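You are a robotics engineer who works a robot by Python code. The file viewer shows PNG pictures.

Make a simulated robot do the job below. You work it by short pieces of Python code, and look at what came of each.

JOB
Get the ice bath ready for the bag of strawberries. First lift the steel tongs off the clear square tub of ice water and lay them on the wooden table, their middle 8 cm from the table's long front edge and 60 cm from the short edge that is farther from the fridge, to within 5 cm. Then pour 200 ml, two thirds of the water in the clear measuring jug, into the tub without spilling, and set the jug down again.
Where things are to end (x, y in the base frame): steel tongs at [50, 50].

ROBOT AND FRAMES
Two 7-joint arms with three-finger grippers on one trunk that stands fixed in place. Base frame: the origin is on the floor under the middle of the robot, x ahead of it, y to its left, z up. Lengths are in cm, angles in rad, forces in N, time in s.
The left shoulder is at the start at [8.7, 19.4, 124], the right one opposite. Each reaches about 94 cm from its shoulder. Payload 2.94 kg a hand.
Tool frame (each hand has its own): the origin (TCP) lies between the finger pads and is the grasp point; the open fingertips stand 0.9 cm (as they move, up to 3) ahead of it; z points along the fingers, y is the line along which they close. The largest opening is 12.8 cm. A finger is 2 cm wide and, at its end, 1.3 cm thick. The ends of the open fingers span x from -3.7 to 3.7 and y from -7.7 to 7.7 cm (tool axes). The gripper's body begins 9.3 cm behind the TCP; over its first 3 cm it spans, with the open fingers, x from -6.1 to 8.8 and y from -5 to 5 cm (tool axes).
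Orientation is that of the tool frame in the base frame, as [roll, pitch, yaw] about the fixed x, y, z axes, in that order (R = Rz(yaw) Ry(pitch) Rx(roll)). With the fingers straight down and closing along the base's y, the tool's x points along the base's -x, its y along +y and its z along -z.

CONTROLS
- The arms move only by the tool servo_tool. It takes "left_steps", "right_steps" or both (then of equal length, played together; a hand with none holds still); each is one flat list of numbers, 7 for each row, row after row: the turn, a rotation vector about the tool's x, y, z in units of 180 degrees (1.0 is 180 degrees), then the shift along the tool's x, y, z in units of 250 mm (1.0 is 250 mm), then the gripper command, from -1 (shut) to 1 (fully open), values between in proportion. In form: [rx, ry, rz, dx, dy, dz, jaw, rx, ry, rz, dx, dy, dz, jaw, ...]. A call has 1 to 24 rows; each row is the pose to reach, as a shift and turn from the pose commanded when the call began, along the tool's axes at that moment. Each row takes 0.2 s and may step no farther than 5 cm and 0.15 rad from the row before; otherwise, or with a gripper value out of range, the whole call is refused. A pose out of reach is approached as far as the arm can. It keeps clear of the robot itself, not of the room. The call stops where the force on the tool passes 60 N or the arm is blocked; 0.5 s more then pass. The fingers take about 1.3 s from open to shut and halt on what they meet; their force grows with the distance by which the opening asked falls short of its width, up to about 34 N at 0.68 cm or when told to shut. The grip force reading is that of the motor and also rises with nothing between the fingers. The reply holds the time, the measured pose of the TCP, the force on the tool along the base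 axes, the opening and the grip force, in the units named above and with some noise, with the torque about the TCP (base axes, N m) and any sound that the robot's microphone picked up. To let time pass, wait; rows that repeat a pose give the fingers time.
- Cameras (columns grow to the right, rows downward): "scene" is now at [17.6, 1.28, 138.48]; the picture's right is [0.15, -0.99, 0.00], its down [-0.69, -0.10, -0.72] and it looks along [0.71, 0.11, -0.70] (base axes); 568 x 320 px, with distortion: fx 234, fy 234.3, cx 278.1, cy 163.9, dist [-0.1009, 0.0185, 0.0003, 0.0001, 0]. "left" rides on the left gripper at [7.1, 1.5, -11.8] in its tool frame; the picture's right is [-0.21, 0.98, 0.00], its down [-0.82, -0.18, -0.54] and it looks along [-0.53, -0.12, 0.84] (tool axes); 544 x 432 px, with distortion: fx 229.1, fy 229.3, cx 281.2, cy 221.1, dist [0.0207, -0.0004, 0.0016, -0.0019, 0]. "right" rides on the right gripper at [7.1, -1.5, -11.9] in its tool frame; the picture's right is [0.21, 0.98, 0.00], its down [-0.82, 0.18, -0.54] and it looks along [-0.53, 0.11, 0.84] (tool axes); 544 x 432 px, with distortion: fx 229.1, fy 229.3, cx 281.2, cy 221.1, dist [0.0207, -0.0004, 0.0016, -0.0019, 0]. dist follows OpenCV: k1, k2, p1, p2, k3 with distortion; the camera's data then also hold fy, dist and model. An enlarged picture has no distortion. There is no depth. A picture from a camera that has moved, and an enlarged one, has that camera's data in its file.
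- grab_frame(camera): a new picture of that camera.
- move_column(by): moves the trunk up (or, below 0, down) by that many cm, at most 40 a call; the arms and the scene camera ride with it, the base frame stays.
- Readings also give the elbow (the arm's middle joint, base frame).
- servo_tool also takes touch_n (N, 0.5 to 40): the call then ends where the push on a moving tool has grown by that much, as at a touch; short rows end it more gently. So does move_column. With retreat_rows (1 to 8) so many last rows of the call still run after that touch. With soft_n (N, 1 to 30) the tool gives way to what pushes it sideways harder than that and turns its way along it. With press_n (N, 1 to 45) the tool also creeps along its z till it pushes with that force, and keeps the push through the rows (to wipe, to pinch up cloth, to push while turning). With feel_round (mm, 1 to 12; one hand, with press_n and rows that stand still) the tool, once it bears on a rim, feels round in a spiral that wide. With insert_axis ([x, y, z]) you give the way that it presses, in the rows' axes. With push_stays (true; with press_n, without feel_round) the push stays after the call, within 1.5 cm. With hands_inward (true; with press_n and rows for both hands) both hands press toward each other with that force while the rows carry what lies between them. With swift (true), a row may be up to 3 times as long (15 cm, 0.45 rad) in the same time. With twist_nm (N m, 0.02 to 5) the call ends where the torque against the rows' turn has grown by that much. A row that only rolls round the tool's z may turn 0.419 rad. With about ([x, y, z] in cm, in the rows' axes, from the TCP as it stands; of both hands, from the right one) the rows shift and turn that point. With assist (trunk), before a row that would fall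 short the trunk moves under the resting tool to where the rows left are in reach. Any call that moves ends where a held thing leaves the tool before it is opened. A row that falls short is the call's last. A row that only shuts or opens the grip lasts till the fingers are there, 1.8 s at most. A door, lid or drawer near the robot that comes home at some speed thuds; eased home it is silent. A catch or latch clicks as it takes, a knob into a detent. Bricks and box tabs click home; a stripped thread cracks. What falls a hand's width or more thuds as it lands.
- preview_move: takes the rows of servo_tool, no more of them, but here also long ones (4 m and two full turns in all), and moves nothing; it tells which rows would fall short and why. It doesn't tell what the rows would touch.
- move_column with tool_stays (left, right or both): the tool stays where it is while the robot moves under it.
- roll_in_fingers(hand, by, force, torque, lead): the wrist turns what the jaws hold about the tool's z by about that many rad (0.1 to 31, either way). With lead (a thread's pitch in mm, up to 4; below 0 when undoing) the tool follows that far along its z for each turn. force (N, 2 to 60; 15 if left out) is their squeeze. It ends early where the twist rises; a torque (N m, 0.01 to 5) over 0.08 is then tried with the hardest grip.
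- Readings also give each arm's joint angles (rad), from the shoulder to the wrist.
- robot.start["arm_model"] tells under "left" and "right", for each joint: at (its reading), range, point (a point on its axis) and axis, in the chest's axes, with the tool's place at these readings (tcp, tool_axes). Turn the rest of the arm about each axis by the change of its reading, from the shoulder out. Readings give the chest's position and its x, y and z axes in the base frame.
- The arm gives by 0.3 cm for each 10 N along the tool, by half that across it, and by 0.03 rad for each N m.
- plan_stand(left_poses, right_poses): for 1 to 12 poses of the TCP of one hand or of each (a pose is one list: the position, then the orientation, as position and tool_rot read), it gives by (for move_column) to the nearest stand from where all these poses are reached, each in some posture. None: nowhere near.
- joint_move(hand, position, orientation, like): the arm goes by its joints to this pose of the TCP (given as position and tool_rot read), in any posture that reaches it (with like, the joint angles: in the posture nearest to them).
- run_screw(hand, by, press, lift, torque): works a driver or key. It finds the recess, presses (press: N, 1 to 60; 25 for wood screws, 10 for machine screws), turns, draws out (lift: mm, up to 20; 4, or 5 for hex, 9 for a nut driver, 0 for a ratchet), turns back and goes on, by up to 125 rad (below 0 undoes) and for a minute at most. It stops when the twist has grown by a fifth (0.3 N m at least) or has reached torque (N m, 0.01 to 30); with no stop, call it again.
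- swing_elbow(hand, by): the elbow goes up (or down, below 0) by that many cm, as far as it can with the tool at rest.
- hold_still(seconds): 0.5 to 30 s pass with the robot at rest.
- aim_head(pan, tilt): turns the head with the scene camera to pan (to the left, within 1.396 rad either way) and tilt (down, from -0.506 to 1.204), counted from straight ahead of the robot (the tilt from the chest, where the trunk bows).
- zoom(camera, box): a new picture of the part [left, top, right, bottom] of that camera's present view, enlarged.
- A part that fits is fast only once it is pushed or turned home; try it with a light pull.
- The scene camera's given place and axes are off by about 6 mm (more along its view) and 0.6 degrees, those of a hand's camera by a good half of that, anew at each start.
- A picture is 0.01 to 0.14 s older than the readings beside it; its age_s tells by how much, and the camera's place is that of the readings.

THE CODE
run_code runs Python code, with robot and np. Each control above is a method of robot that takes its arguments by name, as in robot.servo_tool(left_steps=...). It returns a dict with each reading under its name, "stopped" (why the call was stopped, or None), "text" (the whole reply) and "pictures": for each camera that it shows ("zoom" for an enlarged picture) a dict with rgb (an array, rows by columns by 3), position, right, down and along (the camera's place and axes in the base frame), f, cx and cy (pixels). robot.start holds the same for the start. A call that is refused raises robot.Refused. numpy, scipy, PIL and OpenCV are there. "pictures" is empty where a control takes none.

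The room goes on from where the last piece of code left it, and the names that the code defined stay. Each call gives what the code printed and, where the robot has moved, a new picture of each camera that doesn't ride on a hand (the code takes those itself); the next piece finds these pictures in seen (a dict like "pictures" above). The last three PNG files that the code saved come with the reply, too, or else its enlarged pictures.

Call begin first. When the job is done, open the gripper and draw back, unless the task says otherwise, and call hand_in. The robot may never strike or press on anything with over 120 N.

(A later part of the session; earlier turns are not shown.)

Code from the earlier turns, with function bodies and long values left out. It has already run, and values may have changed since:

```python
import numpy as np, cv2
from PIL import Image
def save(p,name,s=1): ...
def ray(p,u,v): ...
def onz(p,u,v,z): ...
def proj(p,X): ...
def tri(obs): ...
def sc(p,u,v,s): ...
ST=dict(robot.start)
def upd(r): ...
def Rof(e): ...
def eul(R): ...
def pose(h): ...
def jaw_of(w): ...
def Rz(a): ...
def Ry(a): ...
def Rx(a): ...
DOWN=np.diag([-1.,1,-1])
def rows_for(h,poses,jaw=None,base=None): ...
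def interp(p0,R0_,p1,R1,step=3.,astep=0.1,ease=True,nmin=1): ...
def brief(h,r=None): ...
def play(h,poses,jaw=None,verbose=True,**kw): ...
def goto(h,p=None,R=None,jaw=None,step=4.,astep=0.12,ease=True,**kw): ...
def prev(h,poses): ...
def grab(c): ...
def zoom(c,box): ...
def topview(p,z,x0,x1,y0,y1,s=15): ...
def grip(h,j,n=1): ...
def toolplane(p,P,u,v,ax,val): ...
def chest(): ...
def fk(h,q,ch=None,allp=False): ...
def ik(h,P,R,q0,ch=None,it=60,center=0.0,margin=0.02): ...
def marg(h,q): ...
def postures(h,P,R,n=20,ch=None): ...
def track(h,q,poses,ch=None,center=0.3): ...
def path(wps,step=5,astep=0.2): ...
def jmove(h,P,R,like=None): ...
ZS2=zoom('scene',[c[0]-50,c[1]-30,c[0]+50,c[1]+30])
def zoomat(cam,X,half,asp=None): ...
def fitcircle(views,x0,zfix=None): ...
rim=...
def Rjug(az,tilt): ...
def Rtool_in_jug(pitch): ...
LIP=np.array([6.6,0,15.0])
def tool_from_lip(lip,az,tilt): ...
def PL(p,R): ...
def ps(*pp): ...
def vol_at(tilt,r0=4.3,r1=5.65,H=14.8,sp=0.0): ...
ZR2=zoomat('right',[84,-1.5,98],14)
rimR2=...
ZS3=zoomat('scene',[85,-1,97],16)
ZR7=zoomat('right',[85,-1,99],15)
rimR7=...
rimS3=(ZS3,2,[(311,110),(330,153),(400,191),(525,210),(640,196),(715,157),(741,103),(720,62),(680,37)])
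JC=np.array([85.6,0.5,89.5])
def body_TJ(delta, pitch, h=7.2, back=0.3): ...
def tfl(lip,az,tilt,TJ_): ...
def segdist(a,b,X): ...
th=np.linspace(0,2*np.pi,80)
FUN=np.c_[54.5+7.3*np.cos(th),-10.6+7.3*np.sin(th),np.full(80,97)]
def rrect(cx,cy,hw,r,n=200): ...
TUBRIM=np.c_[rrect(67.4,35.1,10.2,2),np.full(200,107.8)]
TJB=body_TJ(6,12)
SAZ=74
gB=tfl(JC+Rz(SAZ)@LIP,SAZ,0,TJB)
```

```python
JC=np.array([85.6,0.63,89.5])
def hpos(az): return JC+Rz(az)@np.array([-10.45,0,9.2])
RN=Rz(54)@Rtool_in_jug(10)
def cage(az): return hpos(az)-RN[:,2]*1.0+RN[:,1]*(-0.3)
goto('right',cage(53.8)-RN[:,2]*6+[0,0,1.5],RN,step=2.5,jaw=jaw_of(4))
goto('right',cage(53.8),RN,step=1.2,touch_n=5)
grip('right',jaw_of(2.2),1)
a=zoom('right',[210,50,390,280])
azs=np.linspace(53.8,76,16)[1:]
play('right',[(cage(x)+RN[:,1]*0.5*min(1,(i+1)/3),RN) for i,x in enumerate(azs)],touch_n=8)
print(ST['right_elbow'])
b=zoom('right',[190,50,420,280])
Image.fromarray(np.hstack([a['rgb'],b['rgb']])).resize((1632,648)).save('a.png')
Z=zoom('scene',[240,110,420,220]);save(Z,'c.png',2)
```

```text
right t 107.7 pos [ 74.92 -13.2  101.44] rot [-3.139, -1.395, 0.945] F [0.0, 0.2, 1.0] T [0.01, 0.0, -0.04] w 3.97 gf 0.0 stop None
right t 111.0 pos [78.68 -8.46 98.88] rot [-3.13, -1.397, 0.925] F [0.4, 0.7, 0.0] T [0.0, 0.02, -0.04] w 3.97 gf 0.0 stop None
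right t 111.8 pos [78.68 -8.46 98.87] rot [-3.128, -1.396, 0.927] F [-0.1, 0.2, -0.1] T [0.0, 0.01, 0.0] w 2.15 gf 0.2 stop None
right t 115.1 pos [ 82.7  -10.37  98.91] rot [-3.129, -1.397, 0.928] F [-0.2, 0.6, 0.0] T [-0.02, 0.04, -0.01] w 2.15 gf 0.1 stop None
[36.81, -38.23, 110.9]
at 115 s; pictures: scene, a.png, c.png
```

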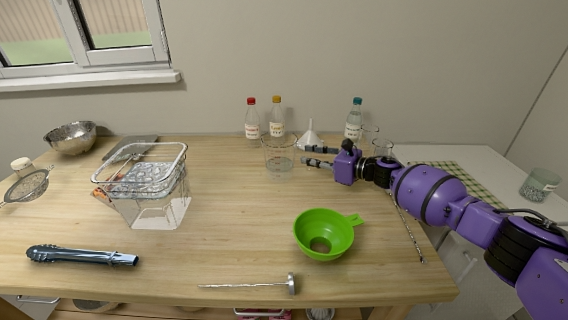

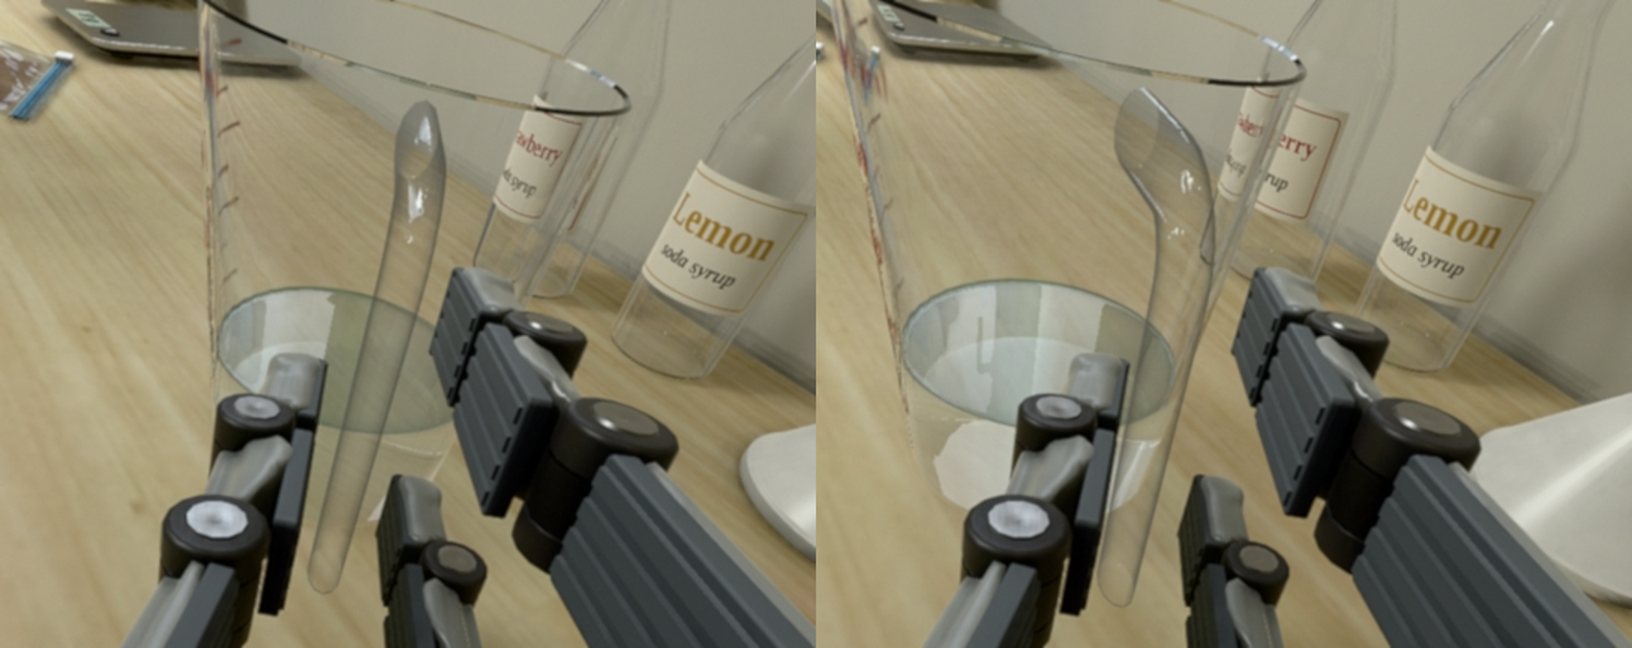

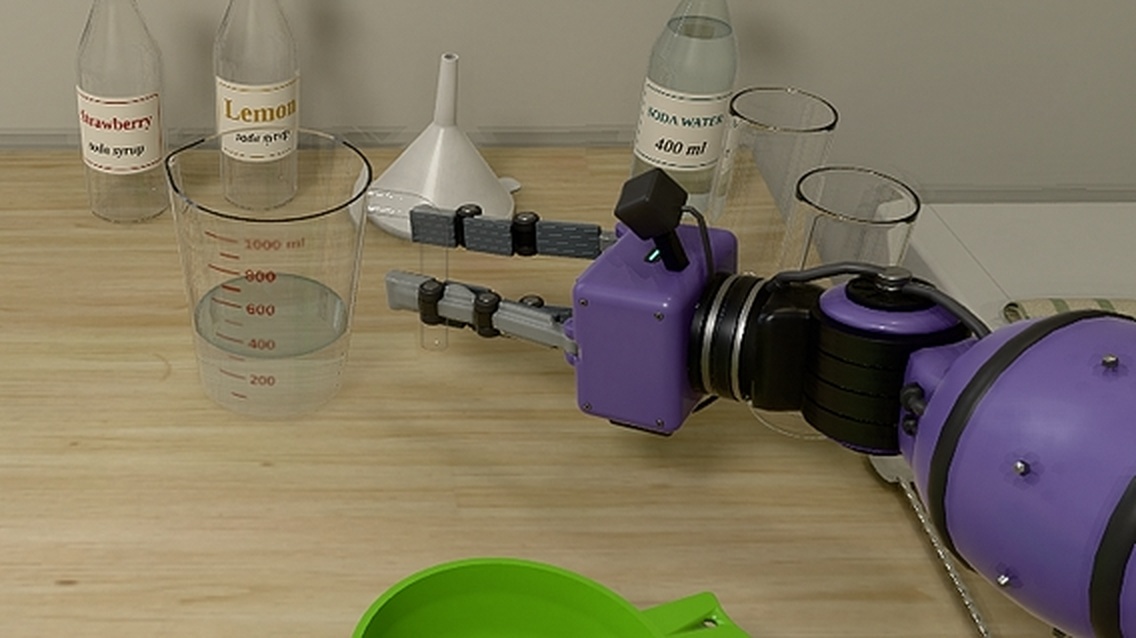

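```python
grip('right',jaw_of(4.5),1)
P=pose('right')
goto('right',P[0]-RN[:,2]*5.5+[0,0,1],RN,step=1.5)
goto('right',[72,-20,116],Rz(54)@Rtool_in_jug(20),step=3,jaw=1)
ZR8=zoomat('right',[85,-2,99],15);save(ZR8,'b.png',2)
ZS4=zoomat('scene',[85,-3,97],17);save(ZS4,'a.png',2)
goto('right',[60,-28,122],Rz(54)@Rtool_in_jug(20),step=4)
LV=(np.array([68,5,118.]),Rz(-10)@Rtool_in_jug(25))
q,e1,e2=ik('left',*LV,[1.41,0.85,-0.96,1.84,0,-1.08,-1.83],center=0.1);print(q,e1,e2,ST['left_joint angles'])
LV0=(np.array([55,40,132.]),Rz(-10)@Rtool_in_jug(50))
for q in postures('left',*LV0):print(q,fk('left',q,allp=True)[2][3])
```

```text
right t 115.8 pos [ 82.7  -10.37  98.92] rot [-3.131, -1.397, 0.928] F [-0.9, 0.0, 0.0] T [0.01, -0.02, 0.0] w 4.46 gf 0.2 stop None
right t 117.3 pos [ 79.42 -14.89 100.85] rot [-3.137, -1.396, 0.94] F [1.0, -0.5, 0.0] T [-0.01, -0.01, -0.01] w 4.46 gf 0.0 stop None
right t 119.6 pos [ 72.12 -19.81 116.13] rot [3.134, -1.224, 0.957] F [0.0, -0.3, 0.0] T [0.0, 0.02, 0.02] w 12.79 gf 0.0 stop None
right t 121.3 pos [ 60.05 -28.04 121.87] rot [3.14, -1.222, 0.937] F [0.4, 0.5, -0.1] T [-0.01, -0.01, 0.01] w 12.79 gf 0.0 stop None
[ 1.62  1.08 -0.96  2.14  0.51 -1.34 -1.86] 3.0502795897576596e-09 4.838431763332534e-10 [1.147, 2.124, -0.508, 1.595, 2.054, -1.806, 0.087]
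[ 2.65  0.21  1.7   1.9  -1.51 -1.7   1.46] [ 37.37   9.13 147.42]
[ 0.78  2.53 -0.4   1.84  2.55 -0.76  2.98] [  6.24  42.82 151.9 ]
[-0.01  1.84  1.    1.8   1.76 -1.37 -2.84] [ 12.72  54.33 134.08]
[ 2.65  0.21  1.7   1.9   1.63  1.7  -1.69] [ 37.24   9.12 147.6 ]
[-0.19  1.84  1.16  1.79 -1.38  1.35  0.29] [ 12.38  54.23 134.56]
[ 0.55  1.76  0.53  1.82  1.7  -1.48 -2.82] [ 14.81  54.74 131.24]
[ 1.98  2.02 -1.07  1.9  -1.31  1.27  0.27] [ 10.97  53.69 136.88]
[ 1.36  2.1  -0.55  1.87 -1.19  1.15  0.23] [  9.34  52.45 139.89]
[ 0.21  1.82  0.81  1.81 -1.4   1.4   0.3 ] [ 13.24  54.48 133.31]
at 121 s; pictures: scene, b.png, a.png
```

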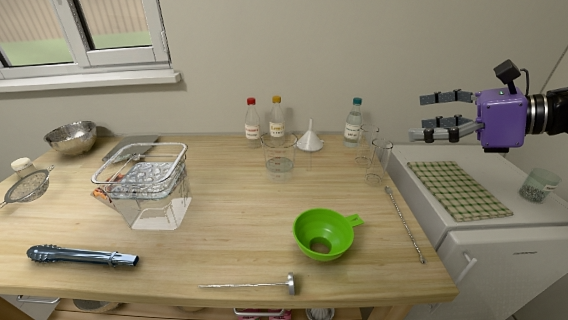

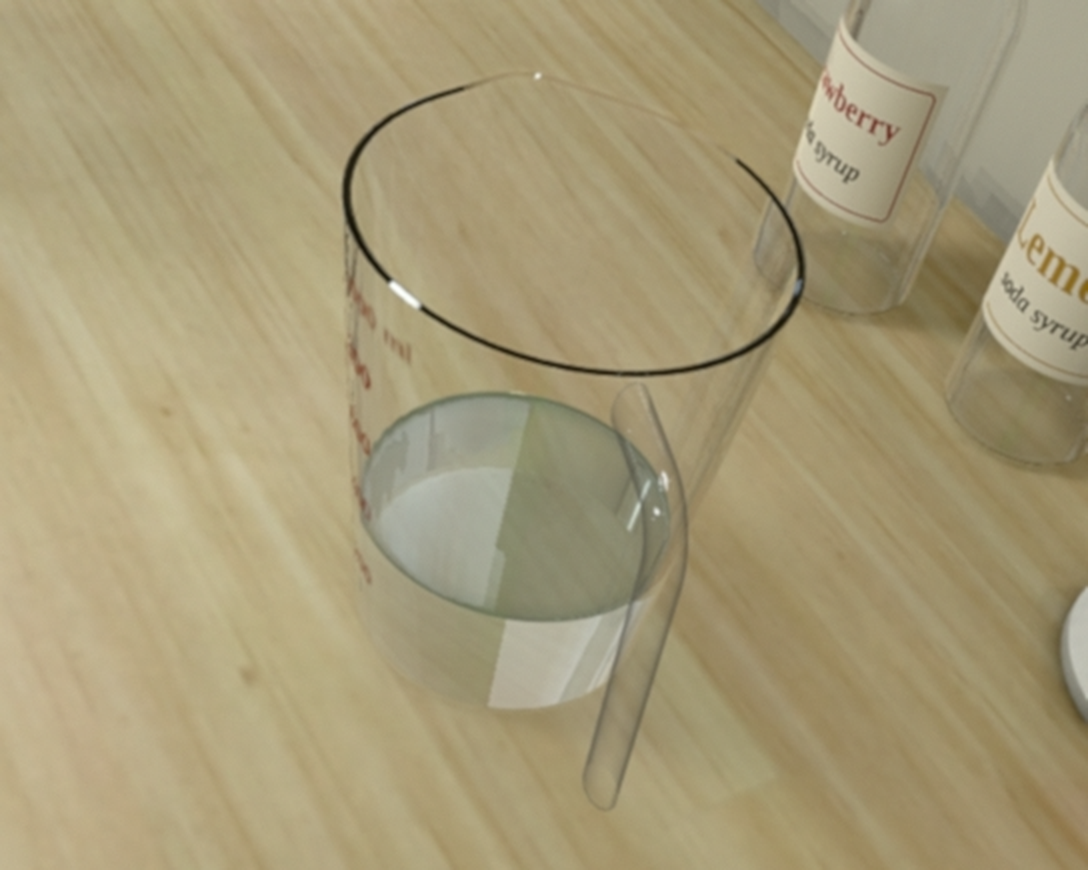

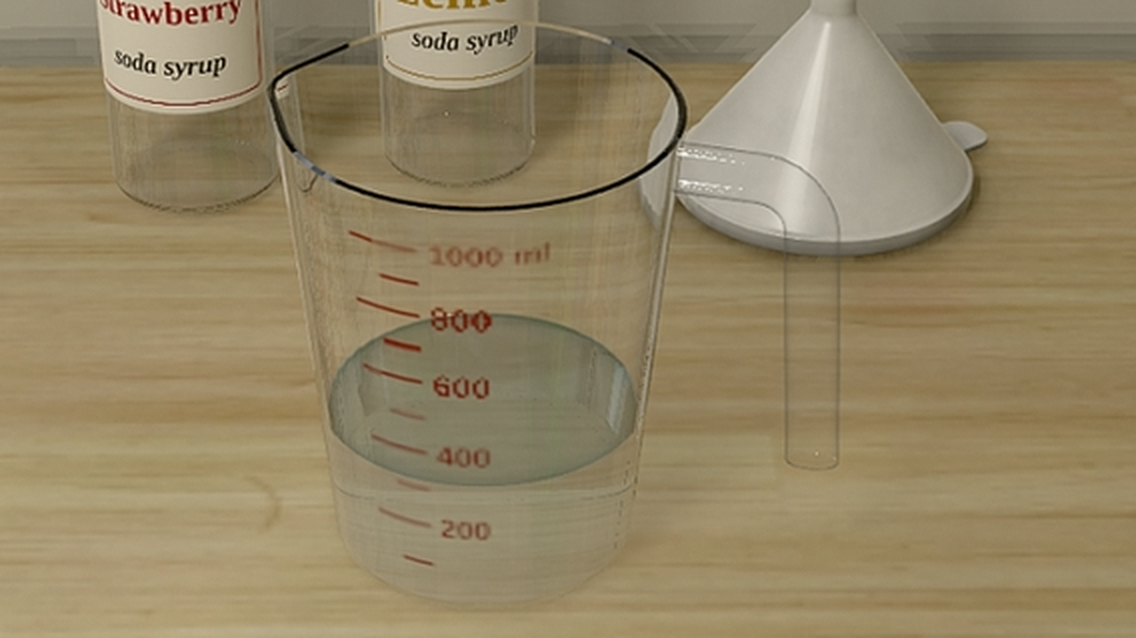

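```python
goto('left',[44,48,134],DOWN)
LV=(np.array([66,7,128.]),Rz(-10)@Rtool_in_jug(25))
q,e1,e2=ik('left',*LV,[1.62,1.08,-0.96,2.14,0.51,-1.34,-1.86],center=0.1);print(q,e1,e2,fk('left',q,allp=True)[2][3])
jmove('left',*LV,q)
L9=grab('left');save(L9,'a.png',1.5)
```

```text
left t 123.0 pos [ 43.79  47.99 133.91] rot [-3.141, 0.005, -3.141] F [-0.3, 0.3, 0.0] T [-0.01, 0.01, 0.0] w 12.79 gf 0.0 stop None
[ 1.88  1.22 -0.97  2.15  0.8  -1.35 -1.89] 1.2608183742826924e-08 5.221855170529936e-10 [ 36.47  42.63 130.79]
left t 126.7 pos [ 66.04   6.92 128.02] rot [-3.133, -1.136, -0.179] F [0.7, -0.3, -0.3] T [0.0, -0.01, 0.01] w 12.79 gf 0.0 stop None
[1.82, 1.201, -0.935, 2.154, 0.773, -1.368, -1.909] [36.75, 42.65, 130.54]
at 127 s; pictures: scene, a.png
```

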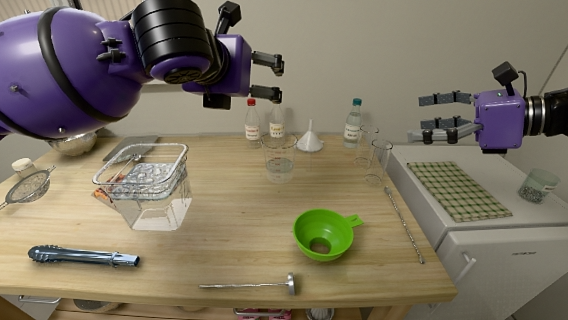

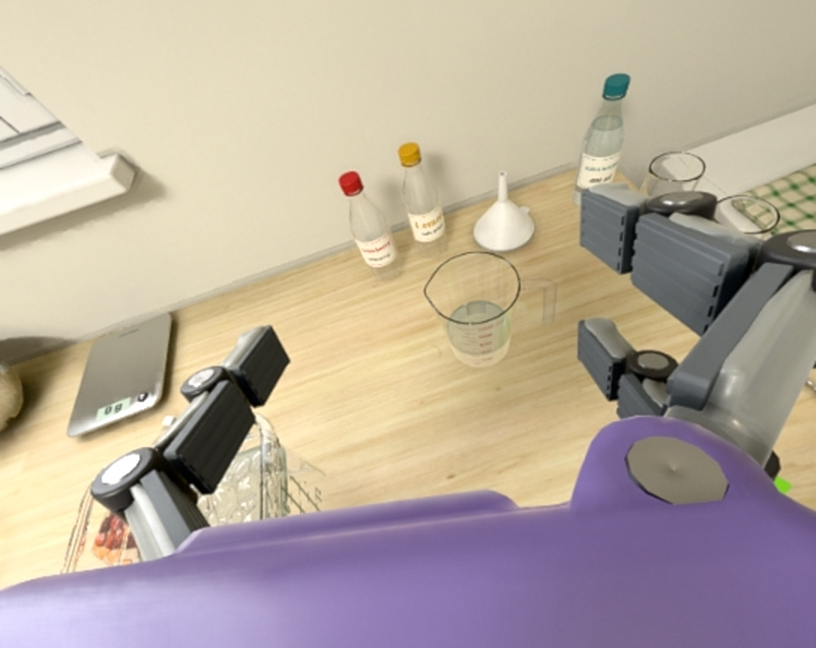

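```python
ZL9=zoomat('left',[85,-2,99],14);save(ZL9,'a.png',2)
def armclear(h='left'):
    pts=fk(h,ST[h+'_joint angles'],allp=True)[2]
    print('q',ST[h+'_joint angles'],'elbow',ST[h+'_elbow'],'tub',segdist(pts[3],pts[5],TUBRIM).min().round(1),'fun',segdist(pts[3],pts[5],FUN).min().round(1))
RB=Rz(-11)@Rtool_in_jug(12)
prev('left',[(np.array([73,2.5,110.]),RB),(np.array([77,1.5,98.5]),RB),(np.array([85.3,0,96.7]),RB)])
goto('left',[73,2.5,110],RB,step=3);armclear()
ZL10=zoomat('left',[85,-2,99],14);save(ZL10,'b.png',2)
```

```text
every row is in reach
left t 129.0 pos [ 72.96   2.66 109.83] rot [3.132, -1.355, -0.185] F [0.4, 0.0, 0.1] T [0.0, -0.01, -0.02] w 12.79 gf 0.1 stop None
q [1.466, 0.949, -1.124, 1.96, -0.021, -1.121, -1.662] elbow [38.27, 38.87, 116.21] tub 15.8 fun 21.1
at 129 s; pictures: scene, a.png, b.png
```

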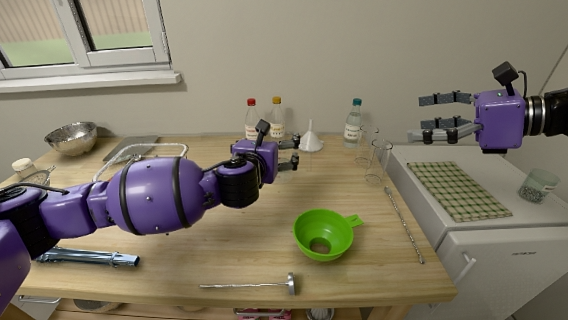

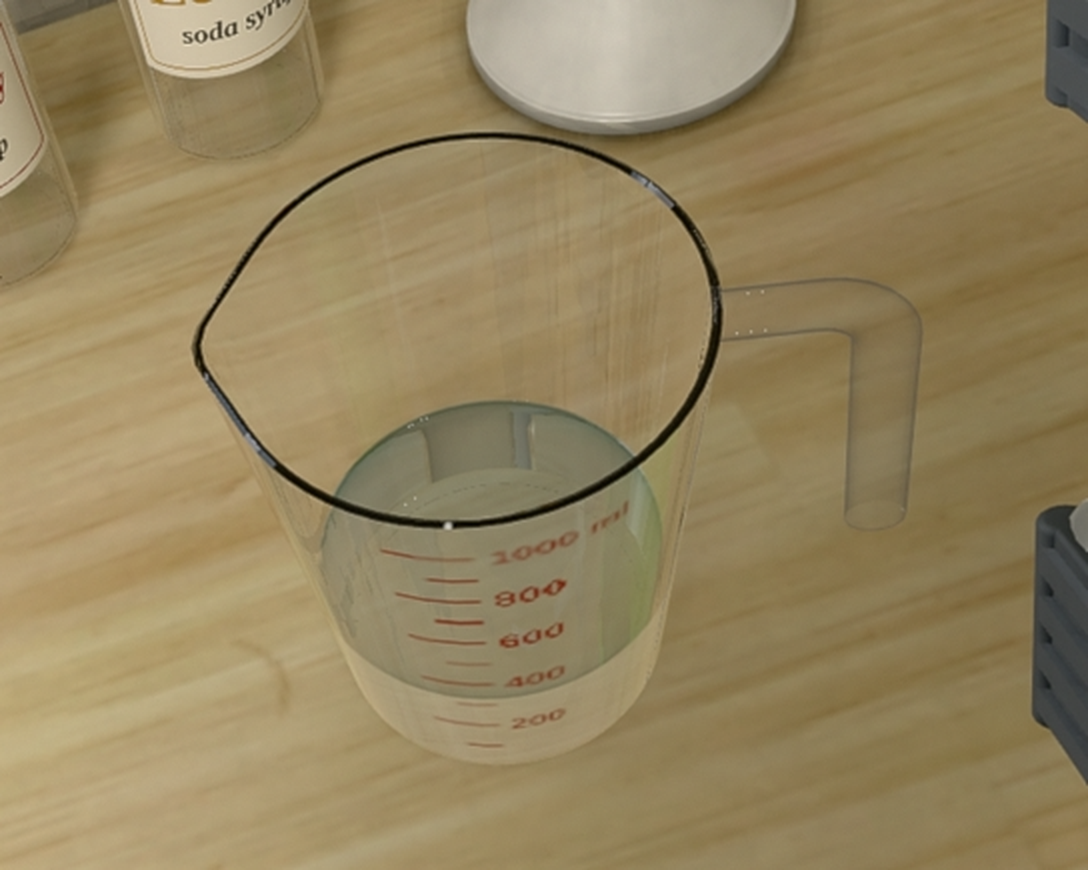

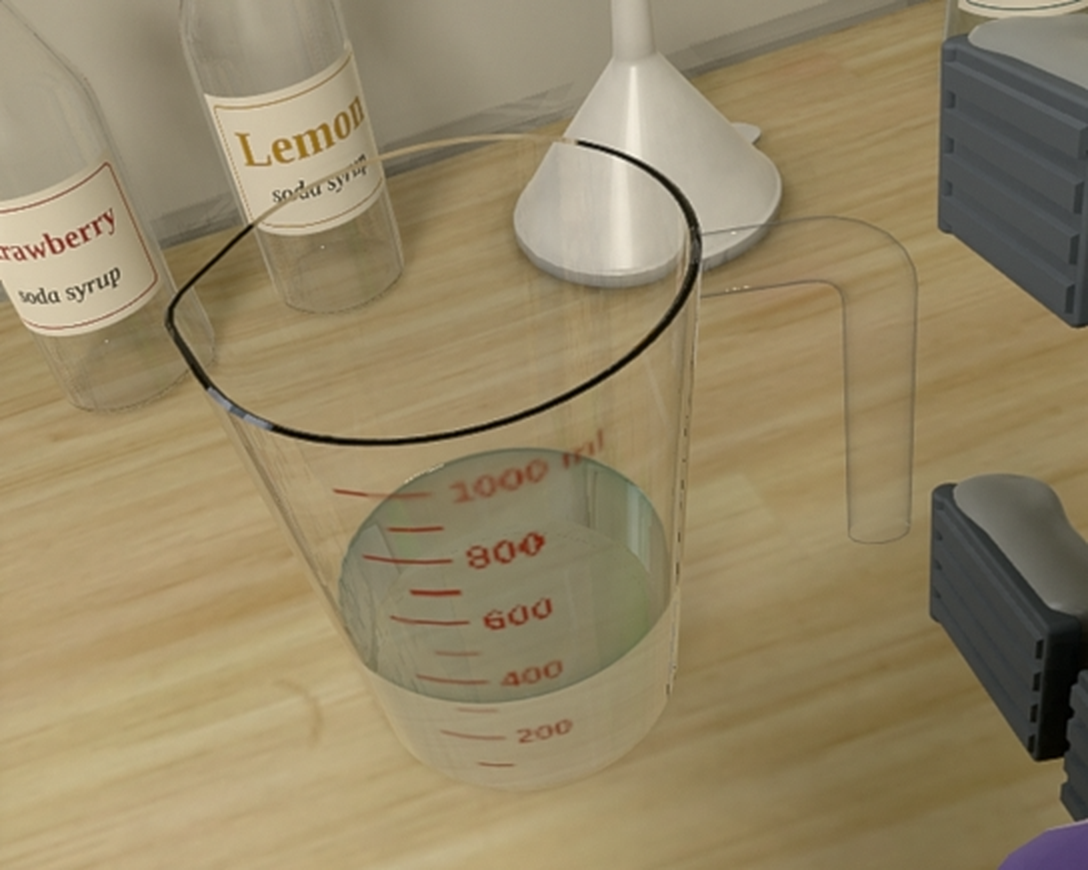

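```python
rim9=(ZL9,2,[(300,200),(380,155),(490,135),(590,153),(670,203),(716,290),(710,370),(660,442),(570,500),(447,525),(350,508),(290,476)])
rim10=(ZL10,2,[(380,157),(480,138),(578,142),(650,172),(697,240),(676,310),(600,379),(500,423),(380,442),(280,431)])
wat9=(ZL9,2,[(345,480),(410,424),(500,402),(600,429),(660,510),(650,620),(590,672),(490,698),(400,682),(345,640)])
wat10=(ZL10,2,[(340,590),(375,510),(440,468),(520,448),(610,468),(660,530),(668,605),(610,669),(490,703),(400,685)])
print(fitcircle([rim9,rim10],[86,0,104,5.8]),fitcircle([wat9,wat10],[86,0,94,4.8]))
print('spout',tri([sc(ZL9,197,352,2),sc(ZL10,170,320,2)]),'end',tri([sc(ZL9,876,514,2),sc(ZL10,880,532,2)]))
print('inner bend',tri([sc(ZL9,848,333,2),sc(ZL10,838,287,2)]))
marks={100:((485,745),(496,765)),200:((497,725),(505,738)),300:((478,704),(478,710)),400:((493,685),(487,682)),500:((470,664),(458,653)),600:((486,643),(469,623)),700:((459,622),(436,593)),800:((480,602),(451,562)),900:((452,580),(415,529)),1000:((474,560),(430,495))}
for k,(a,b) in marks.items():print(k,tri([sc(ZL9,*a,2),sc(ZL10,*b,2)]))
base=[(ZL9,2,[(365,700),(420,745),(510,766),(590,742),(640,693)]),(ZL10,2,[(410,755),(460,780),(530,789),(610,765),(660,715)])]
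print(fitcircle(base,[86,0,89.5,4.5]))
```

```text
(array([ 84.95,  -0.17, 104.8 ,   5.67]), np.float64(0.09721641070335263)) (array([84.92, -0.18, 94.9 ,  4.75]), np.float64(0.2733628941010542))
spout (array([ 86.77,   5.88, 104.53]), [0.05, 0.05]) end (array([ 82.29, -10.07,  94.3 ]), [0.06, 0.06])
inner bend (array([ 82.42,  -8.48, 102.8 ]), [0.07, 0.07])
100 (array([80.35,  1.77, 92.54]), [0.02, 0.02])
200 (array([80.2 ,  1.39, 93.8 ]), [0.0, 0.0])
300 (array([80.16,  1.84, 95.37]), [0.02, 0.02])
400 (array([79.81,  1.48, 96.79]), [0.03, 0.03])
500 (array([79.94,  1.95, 97.99]), [0.02, 0.02])
600 (array([79.74,  1.54, 99.13]), [0.03, 0.03])
700 (array([ 79.93,   2.06, 100.2 ]), [0.02, 0.02])
800 (array([ 79.62,   1.58, 101.32]), [0.03, 0.03])
900 (array([ 79.77,   2.12, 102.42]), [0.02, 0.02])
1000 (array([ 79.41,   1.66, 103.54]), [0.04, 0.04])
(array([84.43, -0.12, 91.31,  4.51]), np.float64(0.055039587386881195))
at 129 s; pictures: none, as the robot has not moved
```

```python
JC=np.array([84.95,-0.17,89.6]);SAZ=74.5
GB=JC+[0,0,7.2]-RB[:,2]*0.3
UB=Rz(-11)@np.array([1.,0,0])
goto('left',GB-UB*8+[0,0,1.5],RB,step=2.5,touch_n=6);armclear()
L11=grab('left');save(L11,'a.png',2);P11=pose('left')
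# turn the right hand to watch the jug
goto('right',[66,-28,120],Rz(60)@Rtool_in_jug(8),step=3)
R9=grab('right');save(R9,'b.png',2)
```

```text
left t 134.3 pos [76.7   1.34 98.56] rot [3.136, -1.363, -0.193] F [-0.2, 0.5, -0.5] T [-0.01, -0.01, -0.04] w 12.79 gf 0.2 stop None
q [1.342, 0.78, -1.176, 1.662, -0.279, -0.948, -1.539] elbow [37.96, 35.18, 109.47] tub 13.3 fun 11.1
right t 135.5 pos [ 65.74 -27.97 119.9 ] rot [-3.12, -1.425, 1.029] F [-0.9, 0.0, -0.1] T [0.05, 0.0, 0.02] w 12.79 gf 0.1 stop None
at 135 s; pictures: scene, a.png, b.png
```

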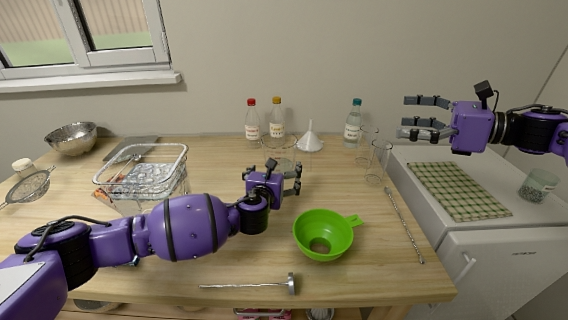

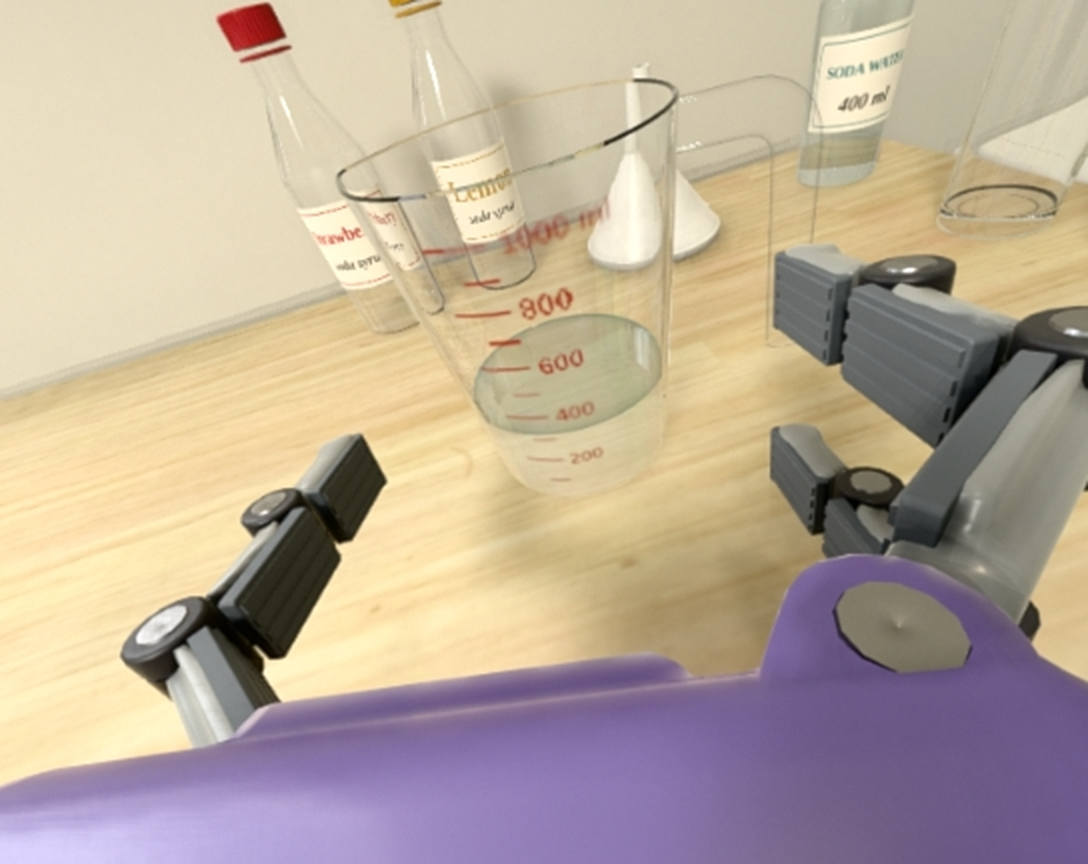

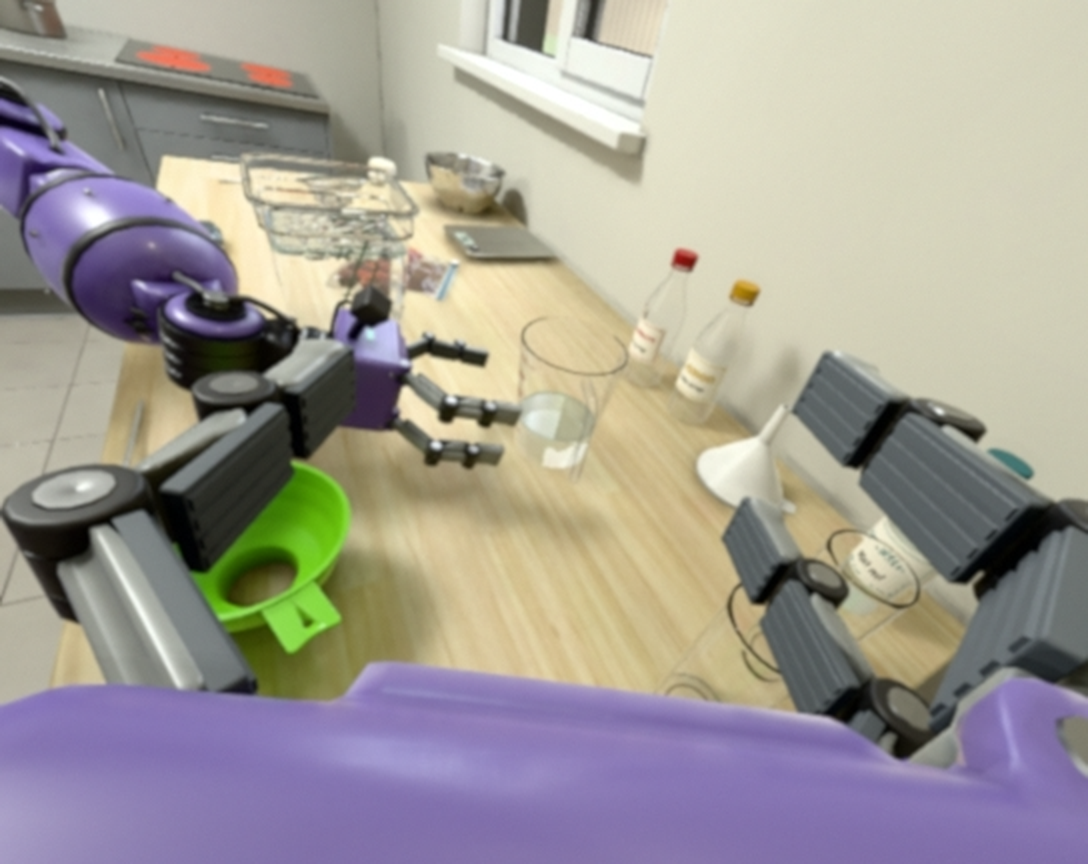

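```python
rim11=(L11,2,[(430,196),(530,172),(610,142),(660,112),(675,92),(650,80),(580,82),(500,103)])
print(fitcircle([rim9,rim10,rim11],[85,0,104,5.8]))
print('inner bend',tri([sc(ZL9,848,333,2),sc(ZL10,838,287,2),sc(L11,768,141,2)]),'800',tri([sc(ZL9,480,602,2),sc(ZL10,451,562,2),sc(L11,510,313,2)]))
goto('left',GB-UB*4,RB,step=1.5,touch_n=4)
goto('left',GB,RB,step=0.8,touch_n=4);armclear()
upd(robot.hold_still(seconds=8));print(ST['left_mean force'],ST['left_torque']);FL0=np.array(ST['left_mean force'])
L12=grab('left');save(L12,'a.png',2);P12=pose('left')
save(zoomat('right',[83,-2,98],15),'b.png',2)
```

```text
(array([ 85.03,  -0.13, 104.72,   5.72]), np.float64(0.43105727361486856))
inner bend (array([ 82.61,  -8.51, 102.62]), [0.14, 0.03, 0.15]) 800 (array([ 79.78,   1.59, 101.08]), [0.07, 0.04, 0.06])
left t 137.8 pos [80.87  0.55 96.83] rot [3.14, -1.364, -0.182] F [-0.3, 0.8, 0.6] T [-0.03, -0.01, -0.01] w 12.79 gf 0.0 stop None
left t 140.0 pos [84.51 -0.11 96.85] rot [3.139, -1.362, -0.191] F [-0.2, -0.1, 0.5] T [-0.02, 0.02, 0.03] w 12.79 gf 0.0 stop None
q [1.429, 0.635, -1.187, 1.29, -0.293, -0.744, -1.492] elbow [40.6, 29.12, 109.76] tub 11.3 fun 10.4
[0.03, 0.07, -0.01] [-0.02, 0.02, 0.04]
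at 148 s; pictures: scene, a.png, b.png
```

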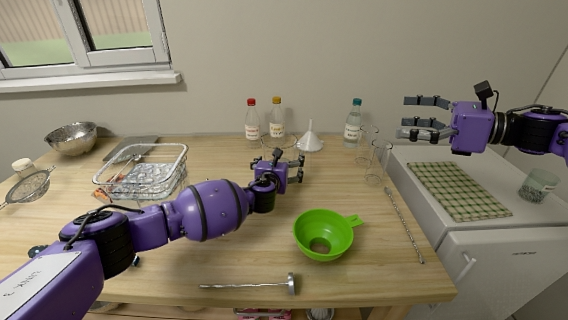

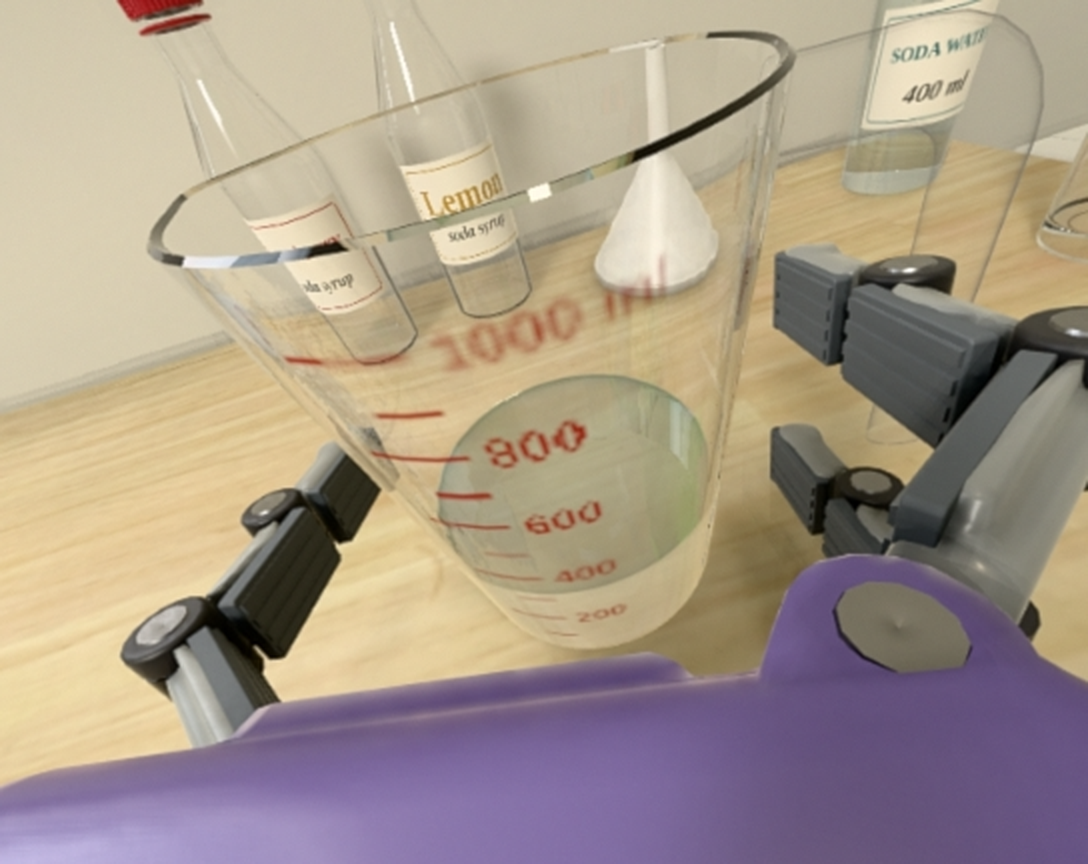

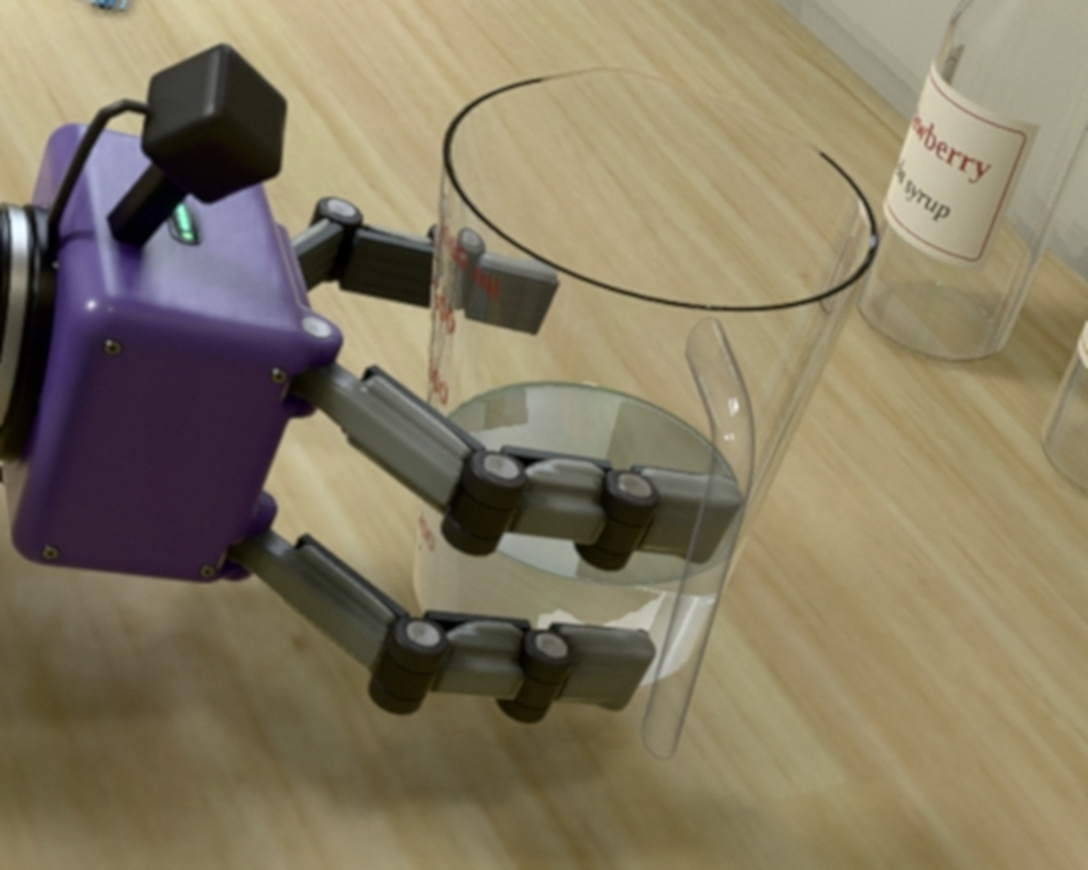

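```python
rim12=(L12,2,[(345,244),(440,220),(540,191),(635,155),(720,112),(775,76),(789,55),(760,37),(700,36),(600,53),(480,82)])
f=fitcircle([rim12,rim9,rim10],[85,0,104.7,5.7]);print(f)
for z in (104.4,104.6,104.8):
    c=fitcircle([rim12],[85,0,104.7,5.7],z)[0];print(z,c,P12[1].T@(np.array([c[0],c[1],P12[0][2]])-P12[0]))
```

```text
(array([ 85.1 ,  -0.13, 104.72,   5.64]), np.float64(0.24493175729895889))
104.4 [ 87.56  -0.12 104.73   6.79] [ 0.62 -0.59  2.94]
104.6 [ 86.06  -0.07 104.7    6.01] [ 0.32 -0.35  1.49]
104.8 [ 84.56  -0.03 104.96   5.24] [ 0.01 -0.1   0.04]
at 148 s; pictures: none, as the robot has not moved
```

```python
P=pose('left')
goto('left',P[0]+UB*0.45-P[1][:,1]*0.12,RB,step=0.3)
for w in (11.4,10.8,10.4,10.0):
    grip('left',jaw_of(w),1)
    if ST['left_gripper_force']>8:break
L13=grab('left');save(L13,'a.png',1.5)
save(zoomat('right',[83,-2,98],15),'b.png',1.5)
```

```text
left t 148.9 pos [85.06  0.02 96.76] rot [3.141, -1.362, -0.193] F [0.6, -0.1, 0.0] T [-0.01, -0.05, 0.0] w 12.79 gf 0.1 stop None
left t 149.7 pos [85.06  0.02 96.76] rot [3.141, -1.362, -0.193] F [-0.5, 0.1, -0.2] T [0.02, -0.03, 0.02] w 11.39 gf 0.0 stop None
left t 150.7 pos [85.06  0.01 96.77] rot [3.141, -1.362, -0.193] F [0.1, 0.1, 0.1] T [0.0, 0.0, -0.03] w 10.81 gf 0.0 stop None
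left t 151.4 pos [85.05 -0.   96.77] rot [3.14, -1.364, -0.192] F [0.3, -0.1, 0.1] T [0.0, -0.02, 0.04] w 10.62 gf 9.3 stop None
at 151 s; pictures: scene, a.png, b.png
```

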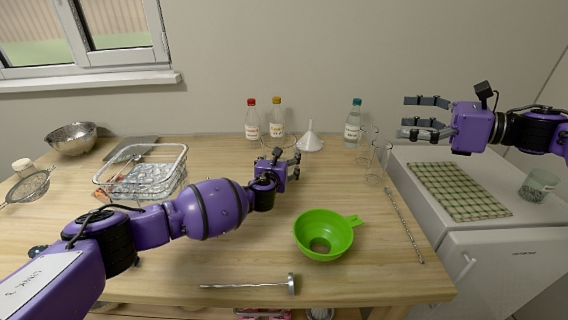

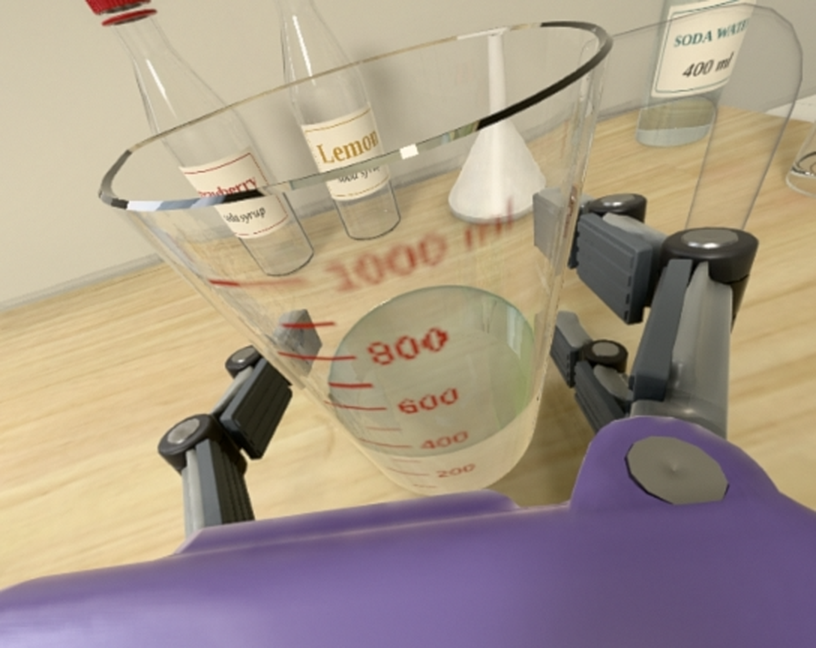

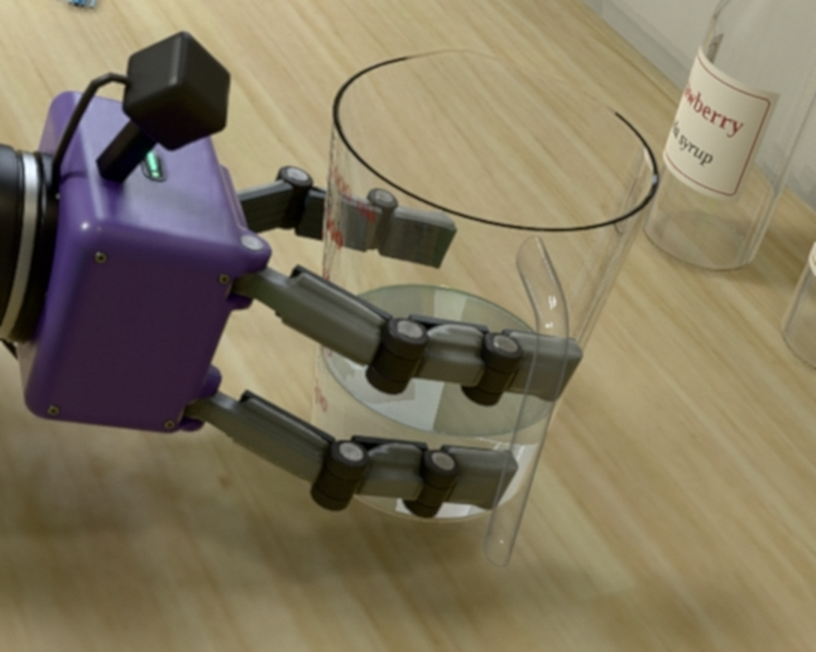

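```python
grip('left',jaw_of(10.1),2);grip('left',jaw_of(9.3),3)
L14=grab('left');P14=pose('left')
for dz in (0.6,1.5):
    goto('left',P14[0]+[0,0,dz],P14[1],step=0.3)
    upd(robot.hold_still(seconds=2));print(ST['left_mean force'],ST['left_torque'])
L15=grab('left')
Image.fromarray(np.hstack([L14['rgb'],L15['rgb']])).resize((1632,648)).save('a.png')
save(zoomat('right',[83,-2,98],15),'b.png',1.5)
```

```text
left t 152.2 pos [85.06 -0.   96.77] rot [-3.134, -1.364, -0.197] F [-0.1, 1.0, 0.0] T [0.09, -0.05, 0.07] w 10.62 gf 19.3 stop None
left t 153.0 pos [85.06 -0.   96.76] rot [-3.125, -1.363, -0.206] F [0.5, -0.2, -0.8] T [0.02, -0.02, 0.01] w 10.65 gf 33.4 stop None
left t 153.9 pos [85.12 -0.08 97.38] rot [-3.132, -1.363, -0.204] F [-0.8, 0.7, -4.3] T [-0.03, 0.02, -0.01] w 10.65 gf 33.2 stop None
[-0.05, -0.23, -4.65] [-0.01, -0.01, 0.03]
left t 157.4 pos [85.03 -0.23 98.22] rot [-3.132, -1.363, -0.204] F [0.1, -0.2, -5.1] T [0.01, 0.01, 0.0] w 10.65 gf 32.8 stop None
[-0.12, 0.13, -4.51] [-0.01, -0.01, 0.02]
at 159 s; pictures: scene, a.png, b.png
```

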